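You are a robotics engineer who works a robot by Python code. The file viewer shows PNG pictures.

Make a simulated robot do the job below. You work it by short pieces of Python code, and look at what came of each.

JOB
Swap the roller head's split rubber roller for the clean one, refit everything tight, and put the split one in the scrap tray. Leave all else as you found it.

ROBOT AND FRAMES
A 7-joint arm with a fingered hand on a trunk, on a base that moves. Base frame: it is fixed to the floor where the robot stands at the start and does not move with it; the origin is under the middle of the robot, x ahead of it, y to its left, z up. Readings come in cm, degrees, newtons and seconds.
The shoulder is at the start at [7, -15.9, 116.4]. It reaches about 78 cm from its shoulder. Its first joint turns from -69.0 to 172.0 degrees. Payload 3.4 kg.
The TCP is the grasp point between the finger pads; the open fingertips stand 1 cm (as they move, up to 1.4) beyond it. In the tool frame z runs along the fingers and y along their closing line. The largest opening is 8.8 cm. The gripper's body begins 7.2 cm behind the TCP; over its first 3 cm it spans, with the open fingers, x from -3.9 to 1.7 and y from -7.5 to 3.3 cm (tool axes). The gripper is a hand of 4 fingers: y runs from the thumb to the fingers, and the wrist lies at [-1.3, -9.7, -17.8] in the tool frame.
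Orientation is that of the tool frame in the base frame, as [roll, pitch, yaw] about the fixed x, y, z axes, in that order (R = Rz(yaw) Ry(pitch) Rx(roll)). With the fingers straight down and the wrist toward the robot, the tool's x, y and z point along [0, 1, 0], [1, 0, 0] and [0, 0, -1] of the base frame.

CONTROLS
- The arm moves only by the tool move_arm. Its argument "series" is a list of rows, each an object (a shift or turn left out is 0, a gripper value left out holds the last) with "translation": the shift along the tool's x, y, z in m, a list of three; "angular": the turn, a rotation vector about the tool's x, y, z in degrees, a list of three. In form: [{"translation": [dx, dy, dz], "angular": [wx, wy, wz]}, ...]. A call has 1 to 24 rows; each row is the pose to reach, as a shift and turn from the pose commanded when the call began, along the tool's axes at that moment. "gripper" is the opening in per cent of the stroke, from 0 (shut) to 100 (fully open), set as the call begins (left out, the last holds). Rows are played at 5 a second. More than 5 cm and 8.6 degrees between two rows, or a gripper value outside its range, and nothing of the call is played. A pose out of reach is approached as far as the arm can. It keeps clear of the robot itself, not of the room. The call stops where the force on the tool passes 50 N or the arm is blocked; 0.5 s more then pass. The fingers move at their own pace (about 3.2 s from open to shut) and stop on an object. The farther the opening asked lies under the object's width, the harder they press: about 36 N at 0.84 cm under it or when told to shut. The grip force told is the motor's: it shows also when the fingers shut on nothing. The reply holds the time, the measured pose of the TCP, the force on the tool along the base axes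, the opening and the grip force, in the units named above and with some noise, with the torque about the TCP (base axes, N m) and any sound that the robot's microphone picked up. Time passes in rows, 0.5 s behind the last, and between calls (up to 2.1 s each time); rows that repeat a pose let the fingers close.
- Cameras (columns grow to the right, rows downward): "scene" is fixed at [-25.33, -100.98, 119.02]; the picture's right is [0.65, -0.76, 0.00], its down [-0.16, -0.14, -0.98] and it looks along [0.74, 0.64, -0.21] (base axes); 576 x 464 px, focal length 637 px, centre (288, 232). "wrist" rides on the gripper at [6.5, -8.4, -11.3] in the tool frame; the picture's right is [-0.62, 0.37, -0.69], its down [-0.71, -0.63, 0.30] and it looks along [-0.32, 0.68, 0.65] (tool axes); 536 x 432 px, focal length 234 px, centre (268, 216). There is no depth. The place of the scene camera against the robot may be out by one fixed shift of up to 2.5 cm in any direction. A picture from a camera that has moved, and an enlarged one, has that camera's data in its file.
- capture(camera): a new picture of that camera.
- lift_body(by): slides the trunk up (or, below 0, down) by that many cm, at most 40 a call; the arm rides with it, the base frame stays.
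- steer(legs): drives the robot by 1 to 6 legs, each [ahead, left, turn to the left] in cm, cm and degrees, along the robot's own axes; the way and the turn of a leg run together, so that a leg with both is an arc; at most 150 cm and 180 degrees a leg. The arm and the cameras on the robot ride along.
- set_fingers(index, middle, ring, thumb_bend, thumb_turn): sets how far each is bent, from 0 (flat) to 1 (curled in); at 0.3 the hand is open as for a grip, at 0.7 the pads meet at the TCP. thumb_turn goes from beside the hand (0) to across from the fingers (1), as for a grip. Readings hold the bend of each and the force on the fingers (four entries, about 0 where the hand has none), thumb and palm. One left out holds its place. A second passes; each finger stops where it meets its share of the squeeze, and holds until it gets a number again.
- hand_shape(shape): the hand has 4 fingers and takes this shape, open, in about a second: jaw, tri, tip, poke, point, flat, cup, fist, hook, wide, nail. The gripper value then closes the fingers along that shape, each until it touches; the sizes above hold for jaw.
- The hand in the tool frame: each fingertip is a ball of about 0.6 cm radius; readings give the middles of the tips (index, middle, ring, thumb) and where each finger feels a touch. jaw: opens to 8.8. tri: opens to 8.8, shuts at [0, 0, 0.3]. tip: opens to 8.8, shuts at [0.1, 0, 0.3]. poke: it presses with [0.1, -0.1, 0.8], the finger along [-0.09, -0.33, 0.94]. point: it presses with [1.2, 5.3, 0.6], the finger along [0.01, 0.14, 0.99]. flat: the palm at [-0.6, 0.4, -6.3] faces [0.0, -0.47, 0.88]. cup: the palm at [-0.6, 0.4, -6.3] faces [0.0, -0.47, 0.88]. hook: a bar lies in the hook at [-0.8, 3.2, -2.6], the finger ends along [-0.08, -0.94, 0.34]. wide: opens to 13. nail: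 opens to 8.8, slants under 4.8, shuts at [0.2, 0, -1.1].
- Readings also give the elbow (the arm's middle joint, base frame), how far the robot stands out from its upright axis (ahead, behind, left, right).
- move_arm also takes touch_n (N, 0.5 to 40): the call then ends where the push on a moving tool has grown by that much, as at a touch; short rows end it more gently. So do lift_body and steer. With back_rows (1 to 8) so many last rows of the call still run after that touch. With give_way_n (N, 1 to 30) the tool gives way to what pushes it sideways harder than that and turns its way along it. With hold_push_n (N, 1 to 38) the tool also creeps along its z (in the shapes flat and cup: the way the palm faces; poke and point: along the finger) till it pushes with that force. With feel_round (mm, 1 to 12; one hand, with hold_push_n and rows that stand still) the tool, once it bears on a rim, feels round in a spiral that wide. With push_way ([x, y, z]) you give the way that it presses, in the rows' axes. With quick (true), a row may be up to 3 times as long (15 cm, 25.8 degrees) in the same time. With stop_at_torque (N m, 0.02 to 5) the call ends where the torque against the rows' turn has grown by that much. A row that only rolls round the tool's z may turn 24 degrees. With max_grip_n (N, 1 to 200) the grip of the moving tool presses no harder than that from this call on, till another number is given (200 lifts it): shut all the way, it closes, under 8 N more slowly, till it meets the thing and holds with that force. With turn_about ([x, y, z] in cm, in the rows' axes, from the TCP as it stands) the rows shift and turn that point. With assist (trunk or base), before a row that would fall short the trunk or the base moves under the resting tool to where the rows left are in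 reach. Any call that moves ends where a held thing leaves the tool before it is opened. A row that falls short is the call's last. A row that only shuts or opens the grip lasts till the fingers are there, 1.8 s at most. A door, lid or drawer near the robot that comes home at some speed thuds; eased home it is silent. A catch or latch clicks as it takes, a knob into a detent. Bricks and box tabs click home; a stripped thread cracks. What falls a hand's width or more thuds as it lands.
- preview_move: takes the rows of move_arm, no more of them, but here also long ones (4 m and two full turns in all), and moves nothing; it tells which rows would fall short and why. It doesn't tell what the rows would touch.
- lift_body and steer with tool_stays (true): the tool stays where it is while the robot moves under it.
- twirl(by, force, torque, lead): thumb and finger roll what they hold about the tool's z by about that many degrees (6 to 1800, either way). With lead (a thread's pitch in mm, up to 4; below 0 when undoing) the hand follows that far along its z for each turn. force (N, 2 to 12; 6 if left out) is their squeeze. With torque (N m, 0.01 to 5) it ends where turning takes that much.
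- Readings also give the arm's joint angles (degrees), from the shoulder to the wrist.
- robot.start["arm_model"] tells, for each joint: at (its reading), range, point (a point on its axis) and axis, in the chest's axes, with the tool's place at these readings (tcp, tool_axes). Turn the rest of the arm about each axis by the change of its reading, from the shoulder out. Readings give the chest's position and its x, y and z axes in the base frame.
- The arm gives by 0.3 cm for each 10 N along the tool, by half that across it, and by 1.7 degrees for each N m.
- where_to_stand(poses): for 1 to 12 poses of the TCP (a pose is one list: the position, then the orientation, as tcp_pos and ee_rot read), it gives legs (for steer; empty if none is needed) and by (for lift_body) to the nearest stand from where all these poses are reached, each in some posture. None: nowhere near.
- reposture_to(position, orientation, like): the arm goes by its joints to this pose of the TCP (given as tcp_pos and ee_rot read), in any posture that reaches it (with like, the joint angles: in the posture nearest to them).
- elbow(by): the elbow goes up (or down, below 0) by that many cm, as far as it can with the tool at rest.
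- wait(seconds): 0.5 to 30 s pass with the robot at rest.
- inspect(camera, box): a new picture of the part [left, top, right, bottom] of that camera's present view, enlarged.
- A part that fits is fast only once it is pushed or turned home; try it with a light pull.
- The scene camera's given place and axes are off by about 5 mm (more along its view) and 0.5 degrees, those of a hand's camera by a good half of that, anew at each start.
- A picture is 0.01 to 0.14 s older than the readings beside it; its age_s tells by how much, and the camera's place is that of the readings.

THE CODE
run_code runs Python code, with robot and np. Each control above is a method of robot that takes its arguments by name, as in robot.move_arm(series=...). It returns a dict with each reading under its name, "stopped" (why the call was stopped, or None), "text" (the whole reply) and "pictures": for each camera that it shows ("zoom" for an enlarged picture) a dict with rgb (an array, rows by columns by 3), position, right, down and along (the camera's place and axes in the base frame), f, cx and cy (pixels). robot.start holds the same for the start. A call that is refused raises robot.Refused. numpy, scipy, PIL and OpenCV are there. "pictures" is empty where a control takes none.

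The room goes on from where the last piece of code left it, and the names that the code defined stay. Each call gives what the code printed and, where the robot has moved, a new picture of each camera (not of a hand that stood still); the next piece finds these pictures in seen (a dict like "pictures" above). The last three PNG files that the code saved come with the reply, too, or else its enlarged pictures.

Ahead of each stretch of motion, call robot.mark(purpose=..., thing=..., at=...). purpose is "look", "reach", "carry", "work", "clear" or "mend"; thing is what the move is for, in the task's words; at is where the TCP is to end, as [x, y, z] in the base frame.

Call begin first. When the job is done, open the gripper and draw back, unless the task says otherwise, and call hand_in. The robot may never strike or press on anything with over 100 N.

Request:
begin()

```text
The code runs in /workdir/runs/start0.
t: 0.0
tcp_pos: [32.86, -51.95, 103.47]
ee_rot: [-179.9, 0.0, 90.1]
contact_force: [0.0, -0.1, -0.8]
torque: [-0.02, -0.02, -0.01]
finger_gap: 8.78
finger_force: 0.1
shape: jaw
bend: [0.3, 0.3, 0.3, 0.3, 0.97]
finger forces: [0.0, 0.0, 0.1, 0.0, 0.0, 0.1]
fingertips: [[0.42, 4.88, 0.22], [-0.86, 5.03, 0.31], [-2.34, 5.05, -0.04], [-0.03, -5.05, 0.09]]
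joint angles: [155.9, 23.7, -67.0, 101.2, -114.5, 53.2, 68.9]
elbow: [17.98, -29.5, 138.43]
trunk travel left (down, up): [-78.7, 5.3]
robot x, y, heading: [0.23, 0.17, 0.0]
stands out: [39.1, 22.5, 22.1, 58.2]
chest position: [-0.11, -0.18, 116.37]
chest axes: [[1.0, 0.0, -0.0001], [0.0, 1.0, 0.0017], [0.0001, -0.0017, 1.0]]
at 0 s; pictures: scene, wrist
```

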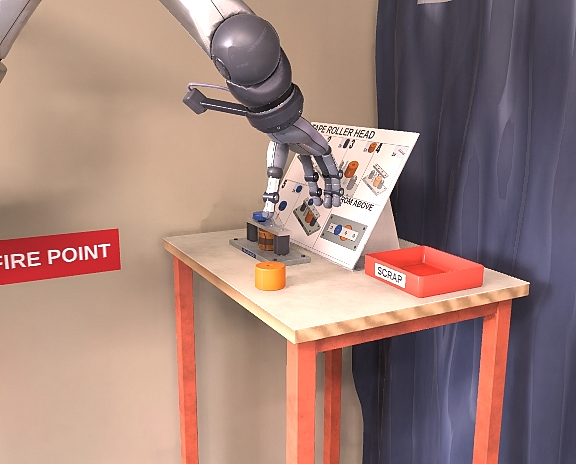

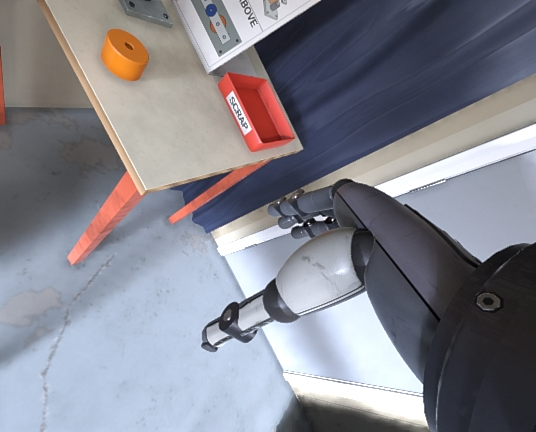

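```python
from PIL import Image
import json
def save(p,name):
    Image.fromarray(np.asarray(p['rgb']).astype(np.uint8)).save(name)
print({k:v for k,v in robot.start.items() if k not in('pictures','text')})
r=robot.inspect(camera='scene',box=[220,190,330,300]); save(r['pictures']['zoom'],'a.png'); print(r['text'])
print({k:v for k,v in r['pictures']['zoom'].items() if k!='rgb'})
r=robot.inspect(camera='scene',box=[270,110,430,280]); save(r['pictures']['zoom'],'b.png')
r=robot.inspect(camera='wrist',box=[90,0,290,110]); save(r['pictures']['zoom'],'c.png')
```

```text
{'stopped': None, 't': 0.0, 'tcp_pos': [32.86, -51.95, 103.47], 'ee_rot': [-179.9, 0.0, 90.1], 'contact_force': [0.0, -0.1, -0.8], 'torque': [-0.02, -0.02, -0.01], 'finger_gap': 8.78, 'finger_force': 0.1, 'shape': 'jaw', 'bend': [0.3, 0.3, 0.3, 0.3, 0.97], 'finger forces': [0.0, 0.0, 0.1, 0.0, 0.0, 0.1], 'fingertips': [[0.42, 4.88, 0.22], [-0.86, 5.03, 0.31], [-2.34, 5.05, -0.04], [-0.03, -5.05, 0.09]], 'joint angles': [155.9, 23.7, -67.0, 101.2, -114.5, 53.2, 68.9], 'elbow': [17.98, -29.5, 138.43], 'trunk travel left (down, up)': [-78.7, 5.3], 'robot x, y, heading': [0.23, 0.17, 0.0], 'stands out': [39.1, 22.5, 22.1, 58.2], 'chest position': [-0.11, -0.18, 116.37], 'chest axes': [[1.0, 0.0, -0.0001], [0.0, 1.0, 0.0017], [0.0001, -0.0017, 1.0]], 'arm_model': {'at': [155.91, 23.71, -66.96, 101.2, -114.51, 53.22, 68.94], 'range': [[-66.0, 170.0], [-23.0, 147.0], [-147.0, 147.0], [2.0, 144.0], [-164.0, 164.0], [-115.0, 115.0], [-172.0, 172.0]], 'point': [[6.99, -9.01, 0.04], [6.99, -15.68, 0.06], [10.12, -19.04, 7.08], [18.02, -29.29, 22.04], [20.4, -37.89, 18.04], [22.98, -52.79, 5.14], [26.29, -52.81, 0.74]], 'axis': [[0.0, -1.0, 0.0017], [0.913, -0.0007, -0.408], [0.3736, -0.4006, 0.8366], [0.9043, 0.358, -0.2324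], [0.1299, -0.7495, -0.6491], [0.7451, -0.3582, 0.5627], [0.6018, -0.0028, -0.7987]], 'slides': [False, False, False, False, False, False, False], 'tcp': [32.67, -51.59, -12.65], 'tool_axes': [[0.0007, 1.0, -0.003], [1.0, -0.0007, 0.0], [0.0, -0.003, -1.0]]}}
4.22 times; it has an f, cx and cy of its own
{'position': array([ -25.33, -100.98,  119.02]), 'right': array([ 0.6545, -0.7561,  0.    ]), 'down': array([-0.1622, -0.1404, -0.9767]), 'along': array([ 0.7385,  0.6392, -0.2146]), 'f': 2688.7, 'cx': 342.8, 'cy': 177.2, 'age_s': 0.098}
at 0 s; pictures: a.png, b.png, c.png
```

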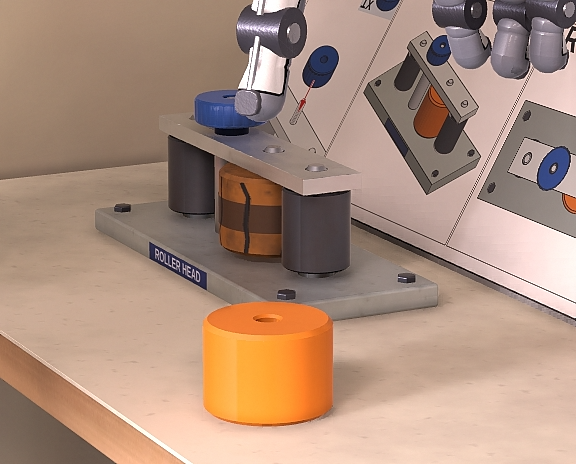

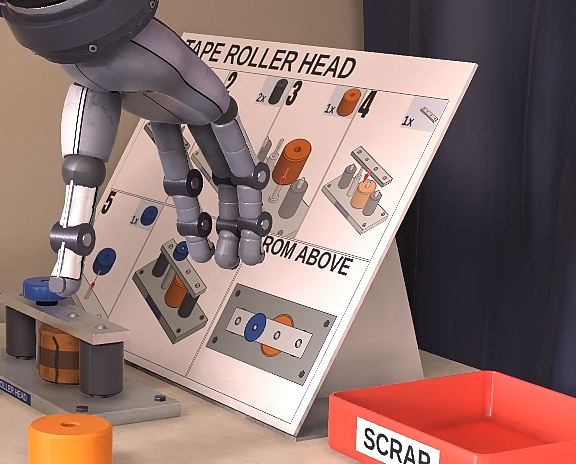

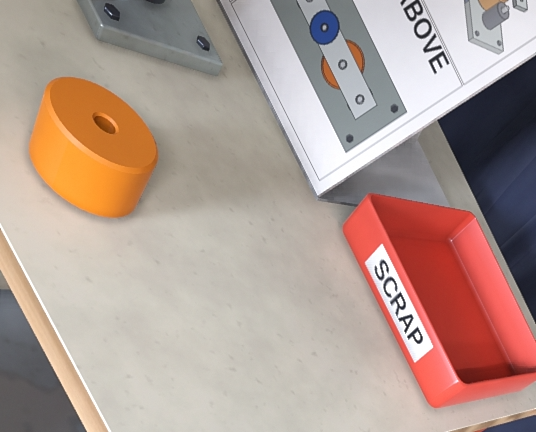

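```python
S0=robot.start['pictures']['scene']; W0=robot.start['pictures']['wrist']
print({k:v for k,v in S0.items() if k!='rgb'});print({k:v for k,v in W0.items() if k!='rgb'})
def zoom(cam,box,name,up=2):
    r=robot.inspect(camera=cam,box=box); p=r['pictures']['zoom']
    im=Image.fromarray(np.asarray(p['rgb']).astype(np.uint8))
    if up!=1:
        im=im.resize((im.width*up,im.height*up),Image.BICUBIC)
        p=dict(p); p['rgb']=np.array(im); p['f']*=up; p['cx']*=up; p['cy']*=up
    im.save(name); return p
Z1=zoom('scene',[225,200,321,277],'a.png')
Z2=zoom('scene',[325,135,421,212],'b.png')
Z3=zoom('scene',[275,178,371,255],'c.png')
for z in (Z1,Z2,Z3): print({k:v for k,v in z.items() if k!='rgb'}, z['rgb'].shape)
```

```text
{'position': array([ -25.33, -100.98,  119.02]), 'right': array([ 0.6545, -0.7561,  0.    ]), 'down': array([-0.1622, -0.1404, -0.9767]), 'along': array([ 0.7385,  0.6392, -0.2146]), 'f': 637.4, 'cx': 288.0, 'cy': 232.0, 'age_s': 0.098}
{'position': array([ 24.12, -45.52, 114.94]), 'right': array([ 0.3668, -0.621 ,  0.6928]), 'down': array([-0.631 , -0.7132, -0.3051]), 'along': array([ 0.6835, -0.3252, -0.6534]), 'f': 234.5, 'cx': 268.0, 'cy': 216.0, 'age_s': 0.024}
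{'position': array([ -25.33, -100.98,  119.02]), 'right': array([ 0.6545, -0.7561,  0.    ]), 'down': array([-0.1622, -0.1404, -0.9767]), 'along': array([ 0.7385,  0.6392, -0.2146]), 'f': 7649.0, 'cx': 756.0, 'cy': 386.0, 'age_s': 0.098} (928, 1152, 3)
{'position': array([ -25.33, -100.98,  119.02]), 'right': array([ 0.6545, -0.7561,  0.    ]), 'down': array([-0.1622, -0.1404, -0.9767]), 'along': array([ 0.7385,  0.6392, -0.2146]), 'f': 7649.0, 'cx': -444.0, 'cy': 1166.0, 'age_s': 0.098} (928, 1152, 3)
{'position': array([ -25.33, -100.98,  119.02]), 'right': array([ 0.6545, -0.7561,  0.    ]), 'down': array([-0.1622, -0.1404, -0.9767]), 'along': array([ 0.7385,  0.6392, -0.2146]), 'f': 7649.0, 'cx': 156.0, 'cy': 650.0, 'age_s': 0.098} (928, 1152, 3)
at 0 s; pictures: a.png, b.png, c.png
```

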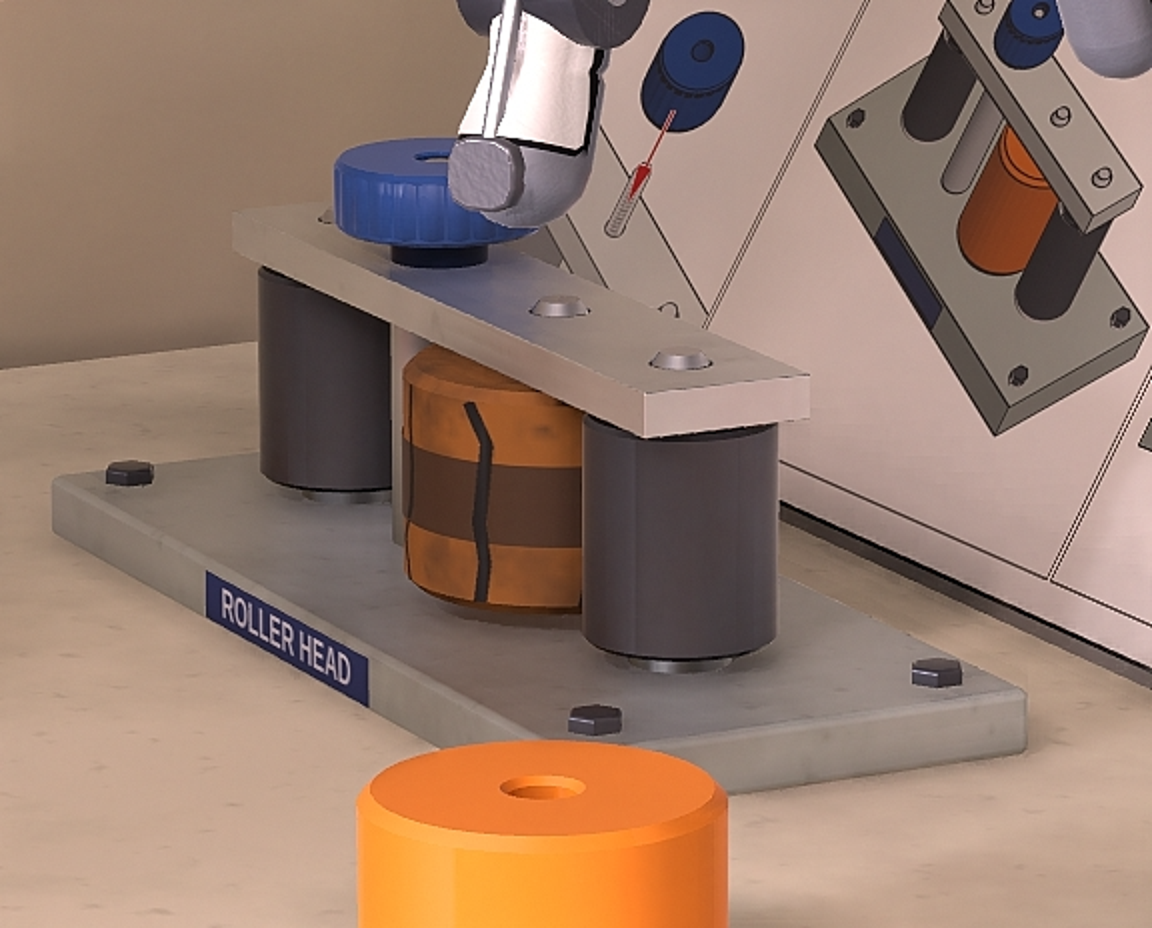

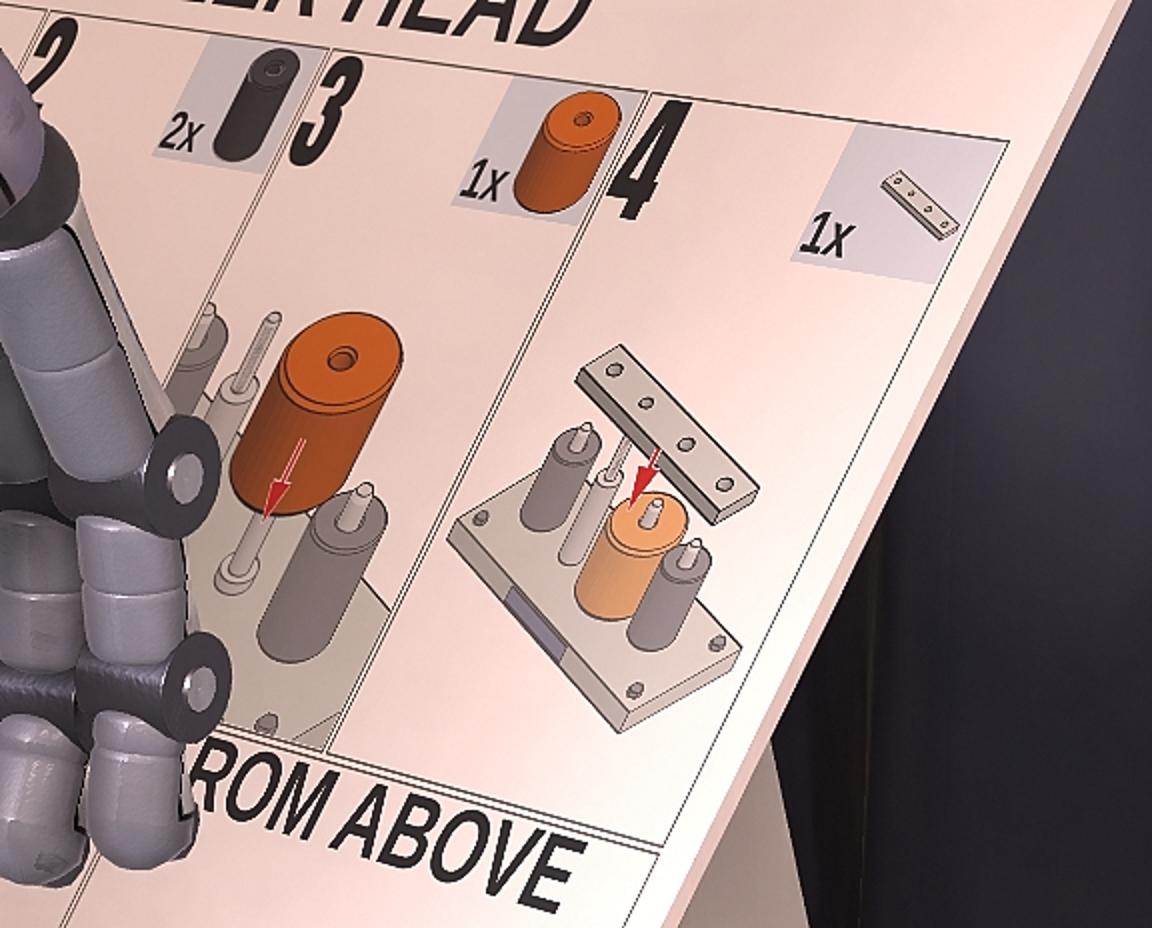

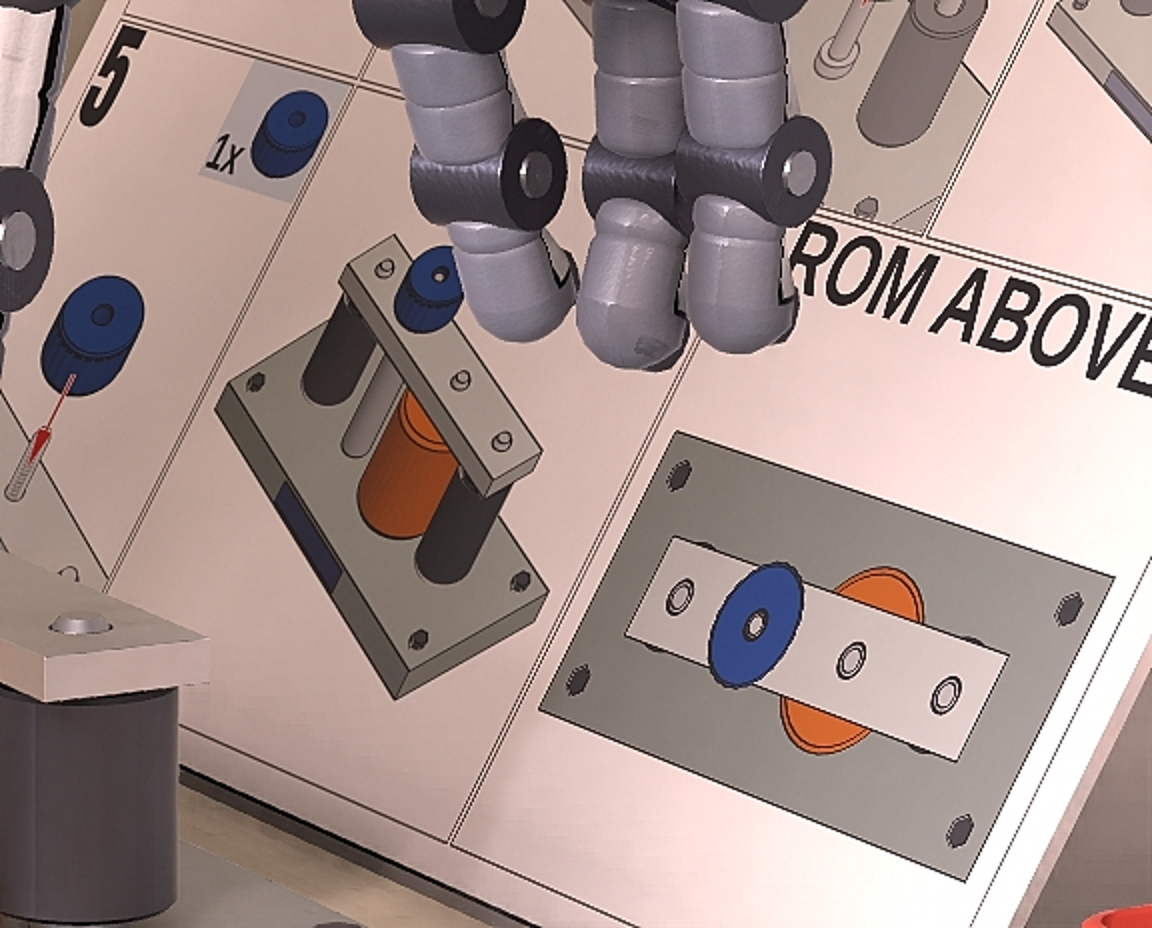

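```python
ZW1=zoom('wrist',[90,0,190,84],'a.png')
ZS4=zoom('scene',[225,235,321,312],'b.png')
ZS5=zoom('scene',[350,225,540,330],'c.png')
for z in (ZW1,ZS4,ZS5): print({k:v for k,v in z.items() if k!='rgb'}, z['rgb'].shape)
```

```text
{'position': array([ 24.12, -45.52, 114.94]), 'right': array([ 0.3668, -0.621 ,  0.6928]), 'down': array([-0.631 , -0.7132, -0.3051]), 'along': array([ 0.6835, -0.3252, -0.6534]), 'f': 2411.6, 'cx': 1852.6, 'cy': 2221.8, 'age_s': 0.024} (864, 1072, 3)
{'position': array([ -25.33, -100.98,  119.02]), 'right': array([ 0.6545, -0.7561,  0.    ]), 'down': array([-0.1622, -0.1404, -0.9767]), 'along': array([ 0.7385,  0.6392, -0.2146]), 'f': 7649.0, 'cx': 756.0, 'cy': -34.0, 'age_s': 0.098} (928, 1152, 3)
{'position': array([ -25.33, -100.98,  119.02]), 'right': array([ 0.6545, -0.7561,  0.    ]), 'down': array([-0.1622, -0.1404, -0.9767]), 'along': array([ 0.7385,  0.6392, -0.2146]), 'f': 3864.8, 'cx': -376.0, 'cy': 188.2, 'age_s': 0.098} (928, 1152, 3)
at 0 s; pictures: a.png, b.png, c.png
```

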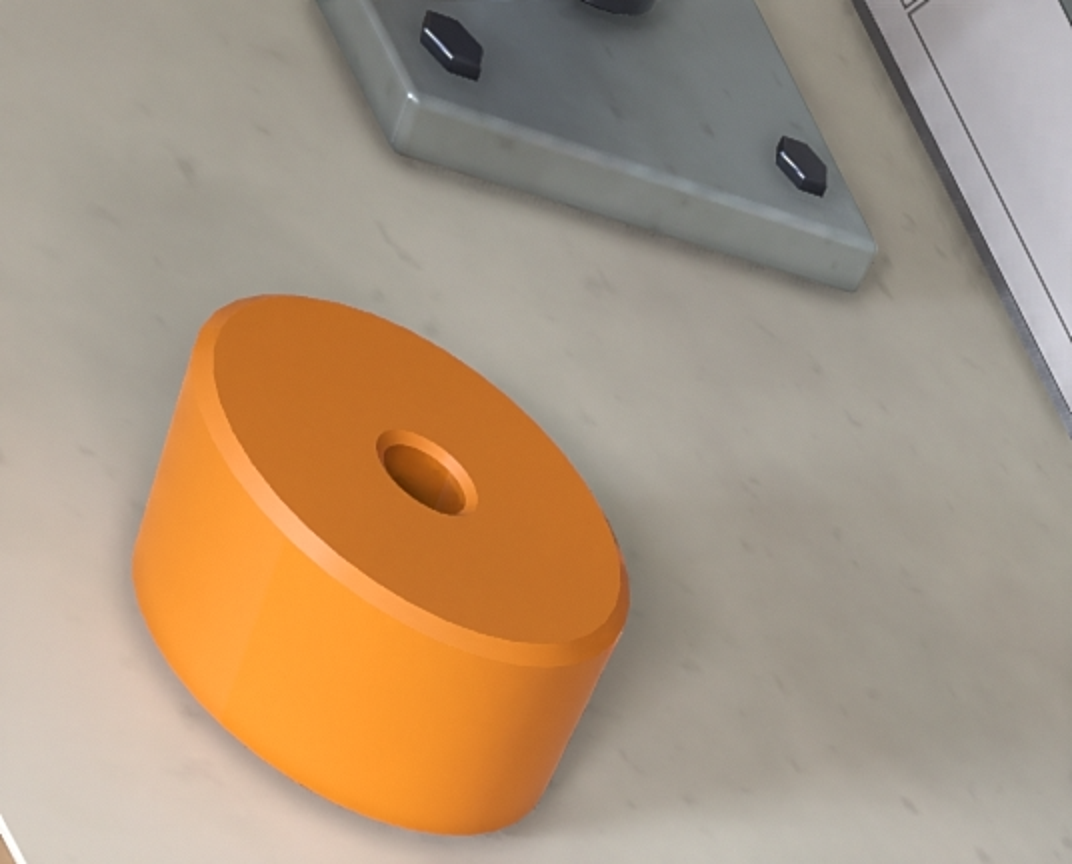

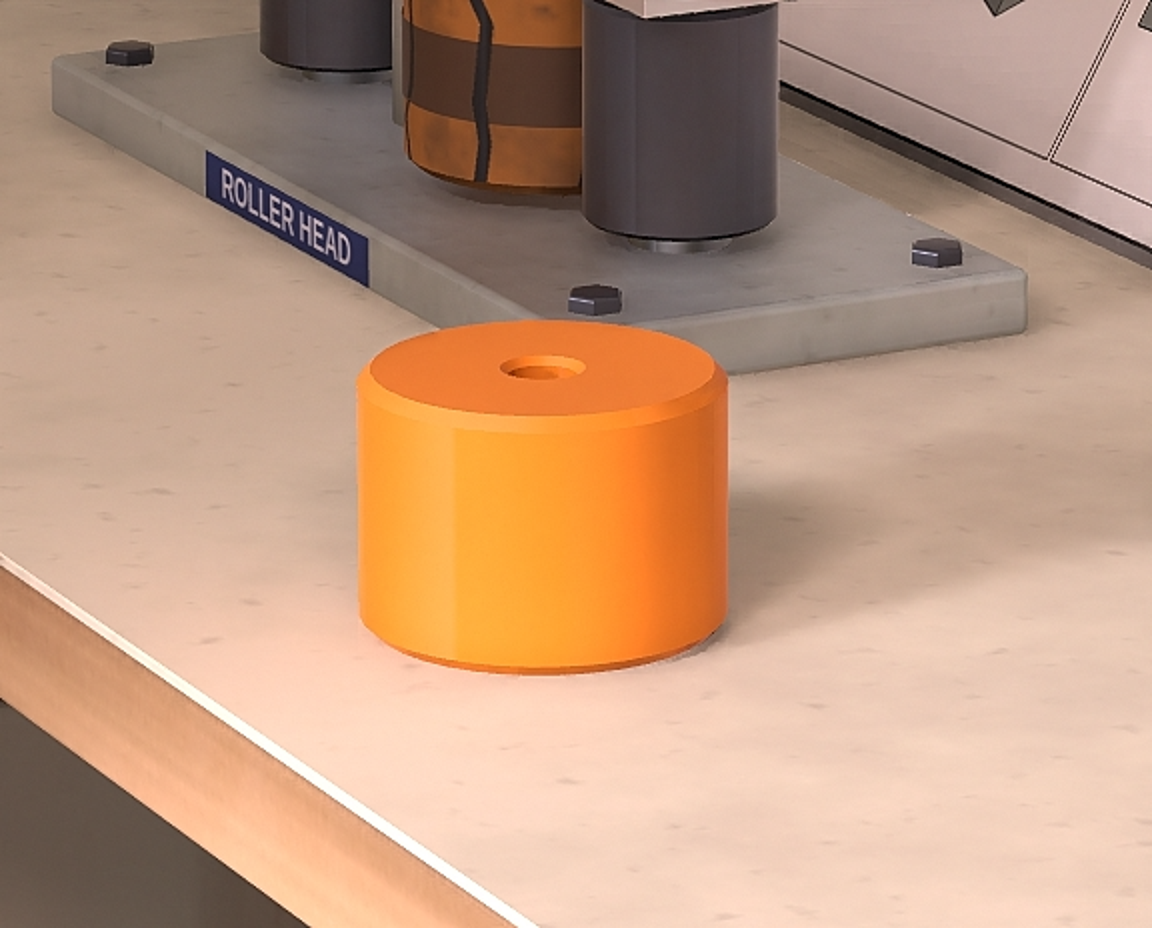

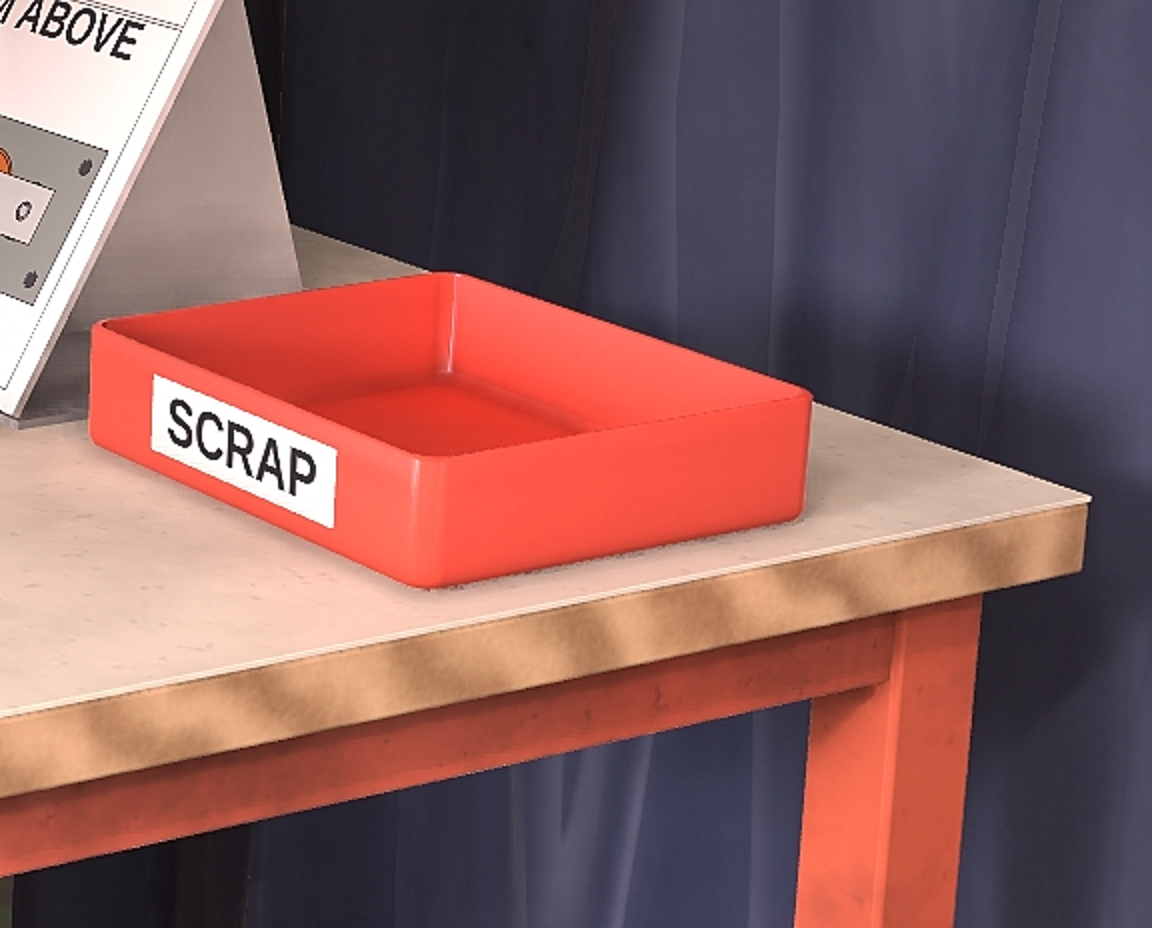

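```python
ZW2=zoom('wrist',[120,60,310,210],'a.png')
ZS6=zoom('scene',[150,215,330,360],'b.png')
ZS7=zoom('scene',[160,0,400,230],'c.png')
```

```text
at 0 s; pictures: a.png, b.png, c.png
```

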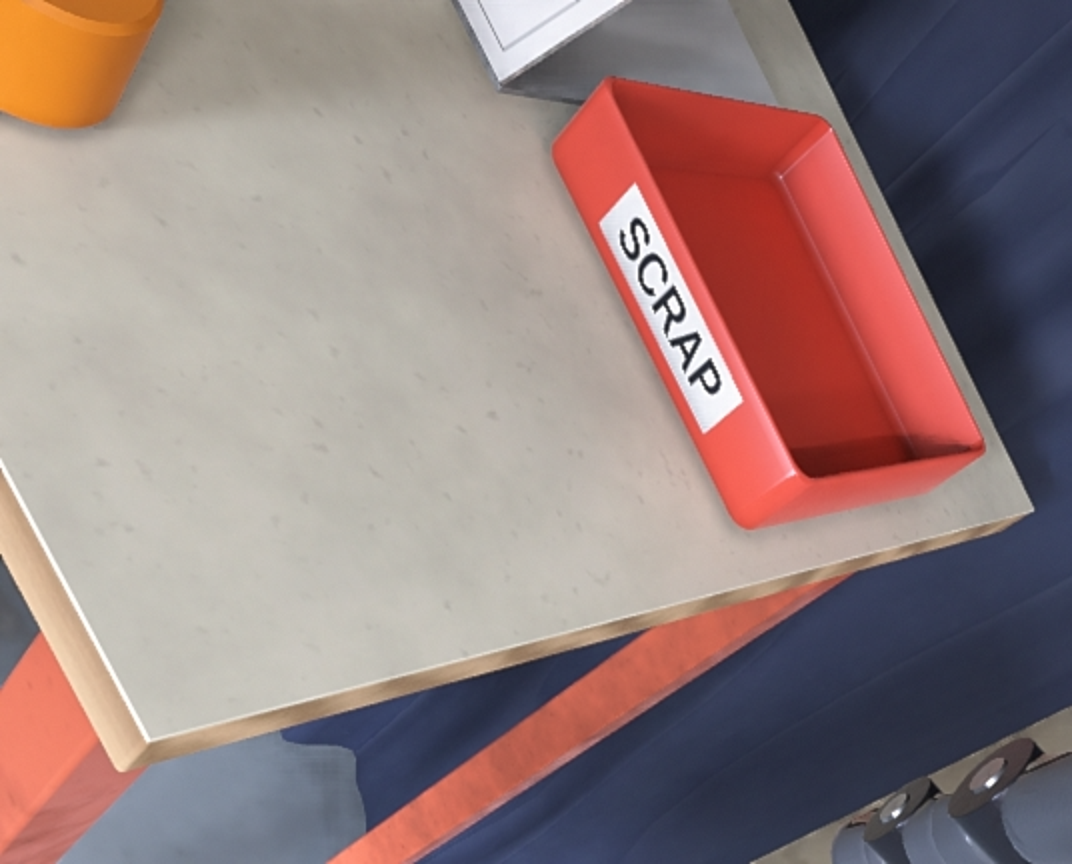

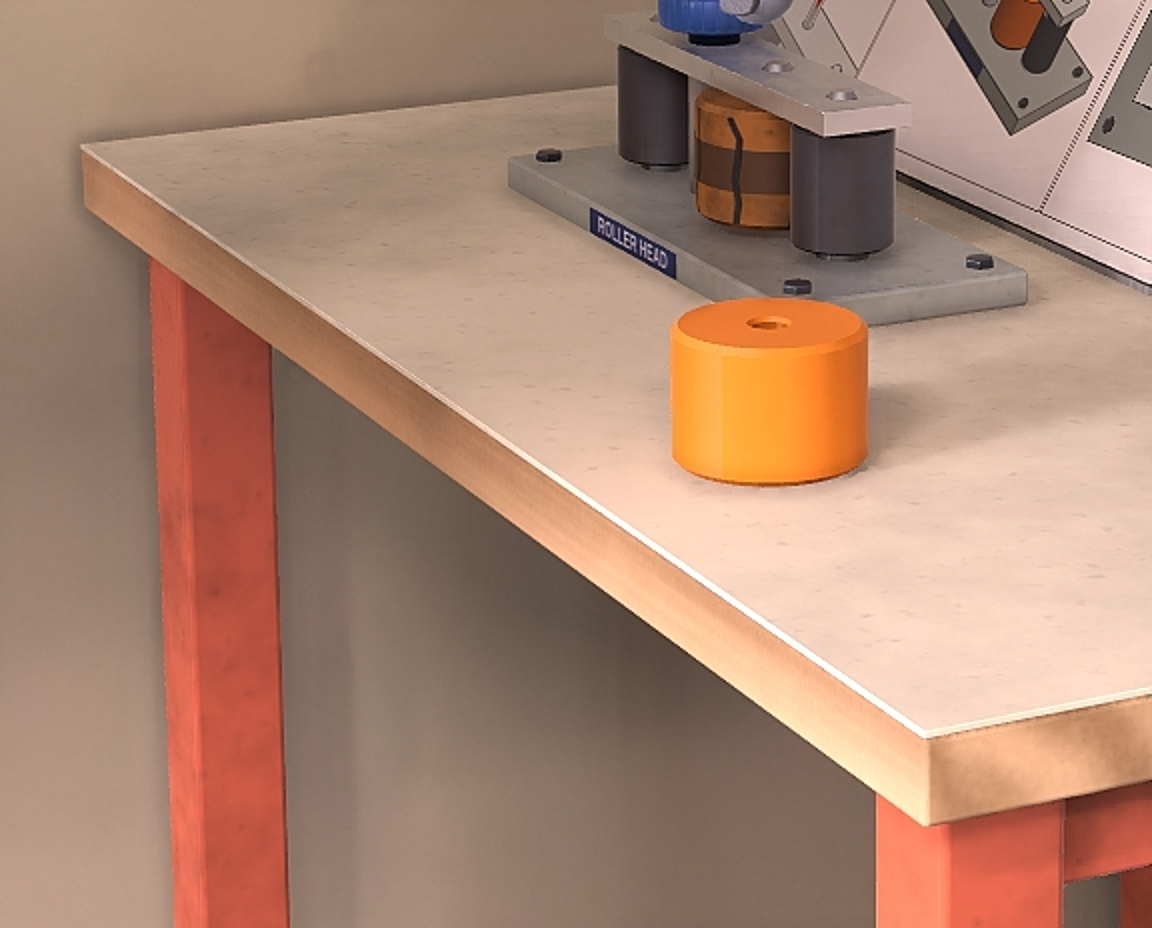

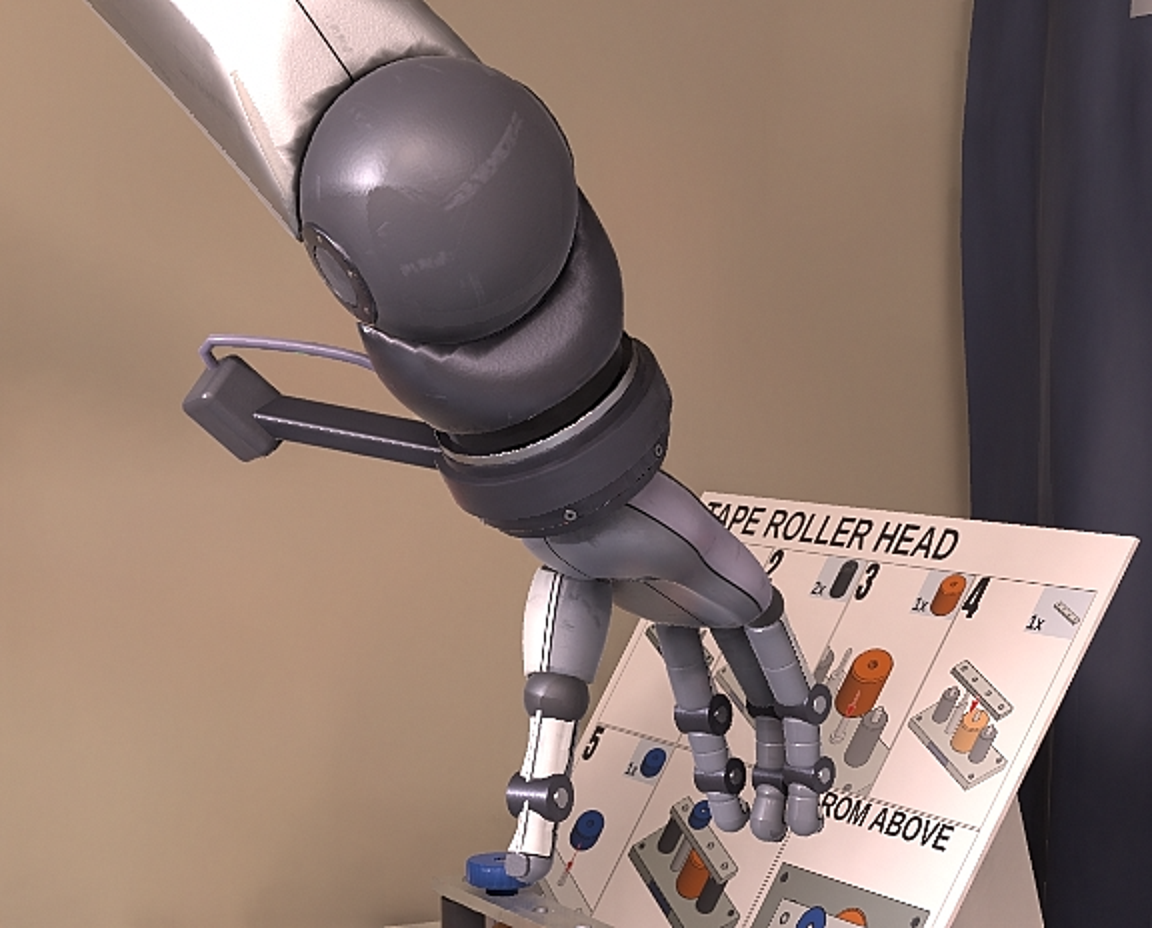

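```python
from scipy.spatial.transform import Rotation as Rot
from scipy.optimize import least_squares
np.set_printoptions(precision=2,suppress=True,linewidth=160)
def ray(p,u,v):
    d=np.array(p['along'])+np.array(p['right'])*(u-p['cx'])/p['f']+np.array(p['down'])*(v-p['cy'])/p['f']
    return np.array(p['position'],float),d/np.linalg.norm(d)
def proj(p,X):
    d=np.array(X,float)-p['position']; z=d@p['along']
    return np.stack([p['cx']+p['f']*(d@p['right'])/z,p['cy']+p['f']*(d@p['down'])/z],-1)
def tri(obs):
    A=np.zeros((3,3));b=np.zeros(3);rs=[]
    for p,u,v in obs:
        o,d=ray(p,u,v);M=np.eye(3)-np.outer(d,d);A+=M;b+=M@o;rs.append((o,M))
    X=np.linalg.solve(A,b);return X,[round(float(np.linalg.norm(M@(X-o))),2) for o,M in rs]
def onz(p,u,v,z):
    o,d=ray(p,u,v);return o+d*(z-o[2])/d[2]
def RM(rpy): return Rot.from_euler('xyz',rpy,degrees=True).as_matrix()
pts={'hole':[(ZW1,427,472),(ZS4,543,367)],
 'boltFR':[(ZW1,453,38),(ZS4,595,292)],
 'boltBR':[(ZW1,803,160),(ZS4,937,245)],
 'tabFR':[(ZW2,149,741),(ZS6,928,735)],
 'tabBR':[(ZW2,1033,510),(ZS5,1091,497)],
 'lab1':[(ZW2,635,183),(ZS5,154,375)],
 'lab2':[(ZW2,742,401),(ZS5,337,450)],
 'lab3':[(ZW2,704,432),(ZS5,333,528)],
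 'lab4':[(ZW2,600,224),(ZS5,152,449)],
 'card':[(ZW2,500,85),(ZS5,17,417)]}
for k,o in pts.items(): print(k,*tri(o))
R0=RM(robot.start['ee_rot']);T0=np.array(robot.start['tcp_pos'])
for t in robot.start['fingertips']: print(proj(ZS7,T0+R0@t), proj(Z3,T0+R0@t),proj(Z1,T0+R0@t),proj(W0,T0+R0@t))
```

```text
hole [ 52.53 -28.89  89.61] [0.53, 0.53]
boltFR [ 61.29 -21.88  87.7 ] [0.62, 0.62]
boltBR [ 67.59 -23.56  87.34] [0.81, 0.81]
tabFR [ 42.05 -43.43  84.6 ] [0.49, 0.49]
tabBR [ 88.36 -60.7   83.78] [1.09, 1.09]
lab1 [ 69.71 -38.97  87.82] [0.97, 0.97]
lab2 [ 67.2  -46.82  87.49] [0.98, 0.98]
lab3 [ 67.24 -46.78  85.23] [0.92, 0.92]
lab4 [ 69.65 -39.03  85.59] [0.92, 0.92]
card [ 70.22 -33.58  85.48] [0.96, 0.96]
[730.62 880.42] [520.09 484.7 ] [1120.09  220.7 ] [275.66 206.77]
[765.58 887.68] [624.09 506.3 ] [1224.09  242.3 ] [284.92 217.21]
[804.07 882.64] [738.57 491.3 ] [1338.57  227.3 ] [298.58 228.28]
[529.49 927.97] [-78.1  626.13] [521.9  362.13] [217.3  327.91]
at 0 s; pictures: none, as the robot has not moved
```

```python
def adj(p,dt,dr):
    q=dict(p);R=Rot.from_rotvec(np.radians(dr)).as_matrix()
    q['position']=np.array(p['position'])+dt
    for k in('right','down','along'): q[k]=R@np.array(p[k])
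    return q
ftobs=[(Z3,520,285),(Z3,633,312),(Z3,741,298),(Z1,527,166)]
names=list(pts)
def res(x):
    ds,rs,dw,rw=x[0:3],x[3:6],x[6:9],x[9:12];P=x[12:].reshape(-1,3);r=[]
    r+=list(ds/1.5)+list(rs/0.35)+list(dw/0.2)+list(rw/0.2)
    for X,k in zip(P,names):
        (a,u,v),(b,u2,v2)=pts[k]
        r+=list((proj(adj(a,dw,rw),X)-[u,v])/a['f']/0.001)
        r+=list((proj(adj(b,ds,rs),X)-[u2,v2])/b['f']/0.0005)
    for t,(b,u,v) in zip(robot.start['fingertips'],ftobs):
        r+=list((proj(adj(b,ds,rs),T0+R0@t)-[u,v])/b['f']/0.0015)
    r.append((P[3,2]-P[4,2])/0.02); r.append((P[1,2]-P[2,2])/0.02); r.append((P[5,2]-P[6,2])/0.02)
    return np.array(r)
x0=np.r_[np.zeros(12),np.array([tri(pts[k])[0] for k in names]).ravel()]
s=least_squares(res,x0);print(s.x[:12],s.cost)
C=np.linalg.inv(s.jac.T@s.jac);sd=np.sqrt(np.diag(C));print(sd[:15])
for k,X in zip(names,s.x[12:].reshape(-1,3)):print(k,X)
DS,RS=s.x[:3],s.x[3:6]
def SC(p): return adj(p,DS,RS)
zt=s.x[12:].reshape(-1,3)[3,2]
print('tabFL',onz(SC(ZS6),82,145,zt))
zb=s.x[12:].reshape(-1,3)[1,2]
print('boltFL',onz(SC(Z1),130,467,zb))
```

```text
[-0.19 -0.25 -1.24 -0.37  0.4   0.09  0.04 -0.04  0.05  0.07 -0.04 -0.04] 3.794784349157931
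[0.61 0.53 0.32 0.24 0.12 0.2  0.17 0.18 0.16 0.18 0.16 0.18 0.46 0.41 0.31]
hole [ 55.8  -26.43  86.26]
boltFR [ 65.95 -18.28  83.84]
boltBR [ 72.04 -20.61  83.84]
tabFR [ 43.21 -42.96  82.01]
tabBR [ 89.76 -60.82  82.01]
lab1 [ 72.18 -38.13  85.41]
lab2 [ 68.93 -46.5   85.41]
lab3 [ 69.05 -46.45  83.02]
lab4 [ 72.11 -38.19  83.09]
card [ 73.27 -32.21  82.66]
tabFL [67.68 19.69 82.01]
boltFL [73.13  0.12 83.84]
at 0 s; pictures: none, as the robot has not moved
```

```python
P=dict(zip(names,s.x[12:].reshape(-1,3)))
bFL=onz(SC(Z1),130,467,zb)
e1=bFL-P['boltFR'];e1[2]=0;print(np.linalg.norm(e1));e1/=np.linalg.norm(e1);n=np.array([e1[1],-e1[0],0]);print(e1,n,np.degrees(np.arctan2(n[1],n[0])))
HC=(bFL+P['boltBR'])/2;print(HC)
def onplane(p,u,v,off=0):
    o,d=ray(p,u,v);X=o+d*((HC-o)@n+off)/(d@n);return X
def loc(X): return np.array([(X-HC)@e1,(X-HC)@n,X[2]])
for k,(u,v) in dict(pinR=(680,352),pinM=(559,300),holeR=(680,363),holeM=(559,311),nuttop=(438,157),nutbot=(440,257)).items():
    X=onplane(SC(Z1),u,v);print(k,X,loc(X))
ztop=onplane(SC(Z1),680,363)[2]
for u,v in[(644,393),(810,375),(232,212)]: print(loc(onz(SC(Z1),u,v,ztop)))
print('card',loc(P['card']),'clean',loc(P['hole']),'tab',loc(P['tabFR']),loc(P['tabBR']),loc(onz(SC(ZS6),82,145,zt)))
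for u,v in[(92,442),(428,590),(803,518)]: X=onz(SC(ZS5),u,v,zt);print('tray',X,loc(X))
# card top right corner
o,d=ray(SC(ZS7),1136,538);X=o+d*((P['card']-o)@e1)/(d@e1);print('cardtop',X,loc(X))
yaw=90-21.3
poses=[[73.5,-8,90,180,0,yaw],[73.5,-8,100,180,0,yaw],[55.8,-26.4,84,180,0,yaw],[77,-45,85,180,0,yaw],[64,0,83,180,0,yaw]]
print(robot.where_to_stand(poses=poses))
```

```text
19.744907265317575
[0.36 0.93 0.  ] [ 0.93 -0.36  0.  ] -21.344059368439726
[ 72.59 -10.25  83.84]
pinR [ 70.17 -16.45  89.02] [-6.66 -0.   89.02]
pinM [ 71.87 -12.08  89.03] [-1.97 -0.   89.03]
holeR [ 70.17 -16.45  88.83] [-6.65  0.   88.83]
holeM [ 71.87 -12.08  88.83] [-1.97 -0.   88.83]
nuttop [73.67 -7.48 90.73] [ 2.98 -0.   90.73]
nutbot [73.65 -7.52 88.88] [ 2.93 -0.   88.88]
[-8.41 -1.58 88.83]
[-8.5   1.54 88.83]
[ 8.66 -1.6  88.83]
card [-20.21   8.63  82.66] clean [-21.18  -9.75  86.26] tab [-41.16 -15.46  82.01] [-40.85  34.4   82.01] [ 26.1  -15.47  82.01]
tray [ 74.47 -34.37  82.01] [-21.79  10.53  82.01]
tray [ 68.56 -49.89  82.01] [-38.39  10.67  82.01]
tray [ 81.91 -55.07  82.01] [-38.35  25.    82.01]
cardtop [ 87.08 -37.61 108.62] [-20.21  23.46 108.62]
{'stopped': None, 'text': 'legs: [[15.0, -15.0, 0.0], [0.0, 0.0, 15.0]]\nby: 0.0', 'legs': [[15.0, -15.0, 0.0], [0.0, 0.0, 15.0]], 'by': 0.0, 'pictures': {}}
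at 0 s; pictures: scene, wrist
```

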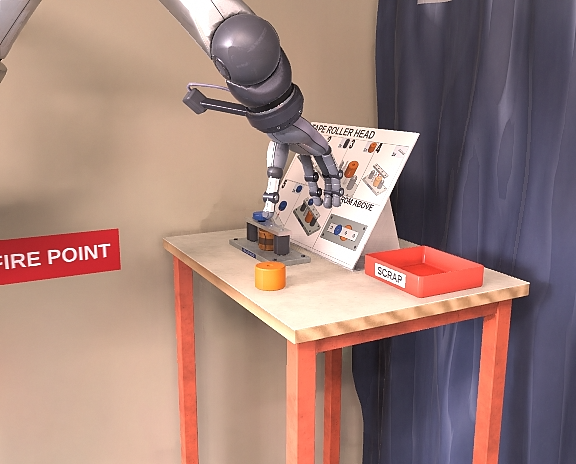

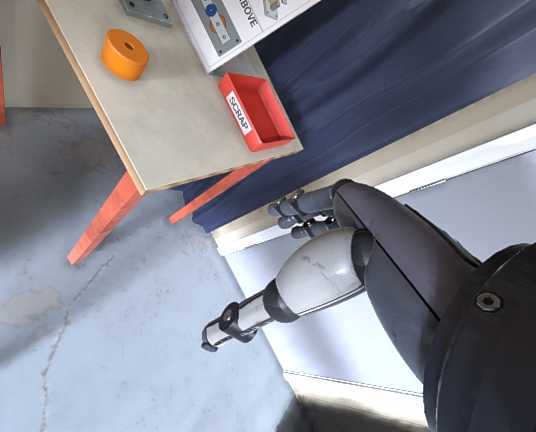

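```python
AM=robot.start['arm_model'];q0=np.array(AM['at']);rng=np.array(AM['range'])
def fk(q):
    R=np.eye(3);t=np.zeros(3);pts_=[]
    for i in range(7):
        a=np.array(AM['axis'][i]);a=a/np.linalg.norm(a);p=np.array(AM['point'][i])
        pts_.append(R@p+t)
        Ri=Rot.from_rotvec(a*np.radians(q[i]-q0[i])).as_matrix()
        t=R@(p-Ri@p)+t;R=R@Ri
    return R@np.array(AM['tcp'])+t,R@np.array(AM['tool_axes']).T,pts_
def ik(X,Rt,qs):
    def f(q):
        p,R,_=fk(q);return np.r_[p-X,np.degrees(Rot.from_matrix(R@Rt.T).as_rotvec())*0.5,(q-qs)*0.002,((q-rng.mean(1))/(rng[:,1]-rng[:,0])*2)**3*0.1]
    r=least_squares(f,np.clip(qs,rng[:,0]+1,rng[:,1]-1),bounds=(rng[:,0],rng[:,1]));return r.x,np.linalg.norm(r.fun[:6])
def W(a,b,z): X=HC+a*e1+b*n;X[2]=z;return X
RT=RM([180,0,68.66])
for bx,by,h in[(26,2.6,-21.3),(24,-4.5,-21.3),(24,0,0),(22,-6,0)]:
    Rb=RM([0,0,h]);c=np.array([bx,by,116.37]);print(bx,by,h,loc(c));q=q0
    for k,X in dict(over=W(3,0,100),nut=W(3,0,90),nd=W(11,-10,83),bar=W(-3,-10,83),tray=W(-30,17.8,85),trayup=W(-30,17.8,95),clean=W(-21,-9.7,85)).items():
        q,e=ik(Rb.T@(X-c),Rb.T@RT,q);print('  ',k,q.round(0),round(e,2),(Rb@fk(q)[2][3]+c).round(0))
```

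```text
26 2.6 -21.3 [ -4.99 -48.07 116.37]
   over [151. -16.  33. 107. -73. -25.  99.] 0.0 [ 44. -12. 138.]
   nut [ 127.  -10.   36.  105. -109.  -39.  124.] 0.0 [ 51. -17. 131.]
   nd [ 106.  -17.   49.  102. -120.  -64.  134.] 0.0 [ 54. -14. 122.]
   bar [ 108.    8.   40.  126. -140.  -65.  139.] 0.0 [ 52. -26. 123.]
   tray [ 91.  40.  59.  61. -95. -29.  33.] 0.01 [ 43. -38. 115.]
   trayup [103.  44.  60.  69. -92. -40.  30.] 0.0 [ 40. -39. 120.]
   clean [  88.   73.   59.  138. -157.  -62.   88.] 0.0 [ 27. -43. 115.]
24 -4.5 -21.3 [-12.33 -47.35 116.37]
   over [145. -21.  41.  95. -68. -35.  97.] 0.0 [ 44. -17. 136.]
   nut [122. -18.  43.  93. -99. -44. 117.] 0.0 [ 50. -20. 129.]
   nd [  93.  -23.   58.   86. -121.  -73.  122.] 0.0 [ 53. -18. 116.]
   bar [  99.    1.   52.  116. -134.  -74.  132.] 0.0 [ 52. -30. 119.]
   tray [  95.   33.   52.   69. -106.  -31.   55.] 0.0 [ 43. -43. 117.]
   trayup [107.  37.  55.  76. -98. -41.  47.] 0.0 [ 41. -44. 122.]
   clean [  92.   52.   54.  138. -156.  -73.  105.] 0.0 [ 35. -48. 115.]
24 0 0 [ -8.14 -48.98 116.37]
   over [154. -12.  14. 117. -72. -19. 106.] 0.0 [ 45.  -9. 140.]
   nut [ 132.    1.   21.  114. -113.  -36.  137.] 0.0 [ 53. -15. 133.]
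   nd [ 113.   -7.   38.  109. -115.  -59.  147.] 0.0 [ 57. -10. 125.]
   bar [ 114.   17.   28.  133. -140.  -66.  154.] 0.0 [ 57. -23. 125.]
   tray [ 117.   58.   17.   78. -100.  -17.   56.] 0.01 [ 46. -39. 121.]
   trayup [137.  65.  18.  84. -93. -34.  41.] 0.0 [ 42. -41. 124.]
   clean [ 170.   77.  -34.  144. -164.  -58.  107.] 0.98 [ 34. -43. 121.]
22 -6 0 [-14.46 -48.66 116.37]
   over [149. -13.  22. 106. -65. -29. 102.] 0.0 [ 45. -14. 138.]
   nut [130.  -9.  24. 104. -98. -36. 129.] 0.0 [ 52. -16. 132.]
   nd [ 110.  -16.   40.   95. -106.  -59.  139.] 0.0 [ 55. -12. 123.]
   bar [ 112.    7.   35.  124. -129.  -65.  151.] 0.0 [ 56. -24. 125.]
   tray [ 119.   33.   -3.   82. -134.   -6.  119.] 0.0 [ 51. -37. 125.]
   trayup [ 133.   17.  -22.   89. -123.    9.  122.] 0.0 [ 50. -31. 132.]
   clean [123. -23. -13. 144.  -1.  50.  41.] 0.85 [ 52. -11. 128.]
at 0 s; pictures: none, as the robot has not moved
```

```python
tg=dict(over=W(3,0,100),nut=W(3,0,90),nd=W(9,-9,83),bar=W(-5,-10,83),clean=W(-21,-9.7,85),cleanup=W(-21,-9.7,94),tray=W(-30,16.5,85),trayup=W(-30,16.5,95))
out=[]
for h in(-21.3,-10,0):
  for a in(-16,-12,-8,-4):
    for b in(-56,-53,-50):
        Rb=RM([0,0,h]);c=W(a,b,116.37);q=q0;m=999;em=0;el=[]
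        for k,X in tg.items():
            q,e=ik(Rb.T@(X-c),Rb.T@RT,q0);m=min(m,(q-rng[:,0]).min(),(rng[:,1]-q).min());em=max(em,e);el.append(q[3])
        out.append((round(m),round(em,2),h,a,b,round(min(el)),round(max(el)),c[:2].round(1)))
for o in sorted(out,key=lambda o:-o[0])[:20]:print(o)
```

```text
(0, np.float64(0.04), -21.3, -16, -56, 17, 125, array([14.6, -4.8]))
(0, np.float64(0.01), -21.3, -16, -53, 48, 132, array([17.4, -5.9]))
(0, np.float64(0.01), -21.3, -16, -50, 64, 138, array([20.2, -7. ]))
(0, np.float64(0.08), -21.3, -12, -56, 14, 127, array([16.1, -1. ]))
(0, np.float64(0.01), -21.3, -12, -53, 48, 134, array([18.9, -2.1]))
(0, np.float64(0.01), -21.3, -12, -50, 63, 141, array([21.6, -3.2]))
(0, np.float64(0.41), -21.3, -8, -56, 12, 129, array([17.5,  2.7]))
(0, np.float64(0.01), -21.3, -8, -53, 45, 135, array([20.3,  1.6]))
(0, np.float64(0.01), -21.3, -8, -50, 61, 142, array([23.1,  0.5]))
(0, np.float64(0.99), -21.3, -4, -56, 12, 128, array([19. ,  6.4]))
(0, np.float64(0.01), -21.3, -4, -53, 40, 135, array([21.8,  5.3]))
(0, np.float64(0.01), -21.3, -4, -50, 57, 142, array([24.6,  4.2]))
(0, np.float64(0.01), -10, -16, -56, 48, 133, array([14.6, -4.8]))
(0, np.float64(0.01), -10, -16, -53, 63, 139, array([17.4, -5.9]))
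(0, np.float64(0.5), -10, -16, -50, 75, 144, array([20.2, -7. ]))
(0, np.float64(0.01), -10, -12, -56, 46, 135, array([16.1, -1. ]))
(0, np.float64(0.01), -10, -12, -53, 62, 141, array([18.9, -2.1]))
(0, np.float64(1.42), -10, -12, -50, 74, 144, array([21.6, -3.2]))
(0, np.float64(0.01), -10, -8, -56, 43, 135, array([17.5,  2.7]))
(0, np.float64(0.01), -10, -8, -53, 59, 142, array([20.3,  1.6]))
at 0 s; pictures: none, as the robot has not moved
```

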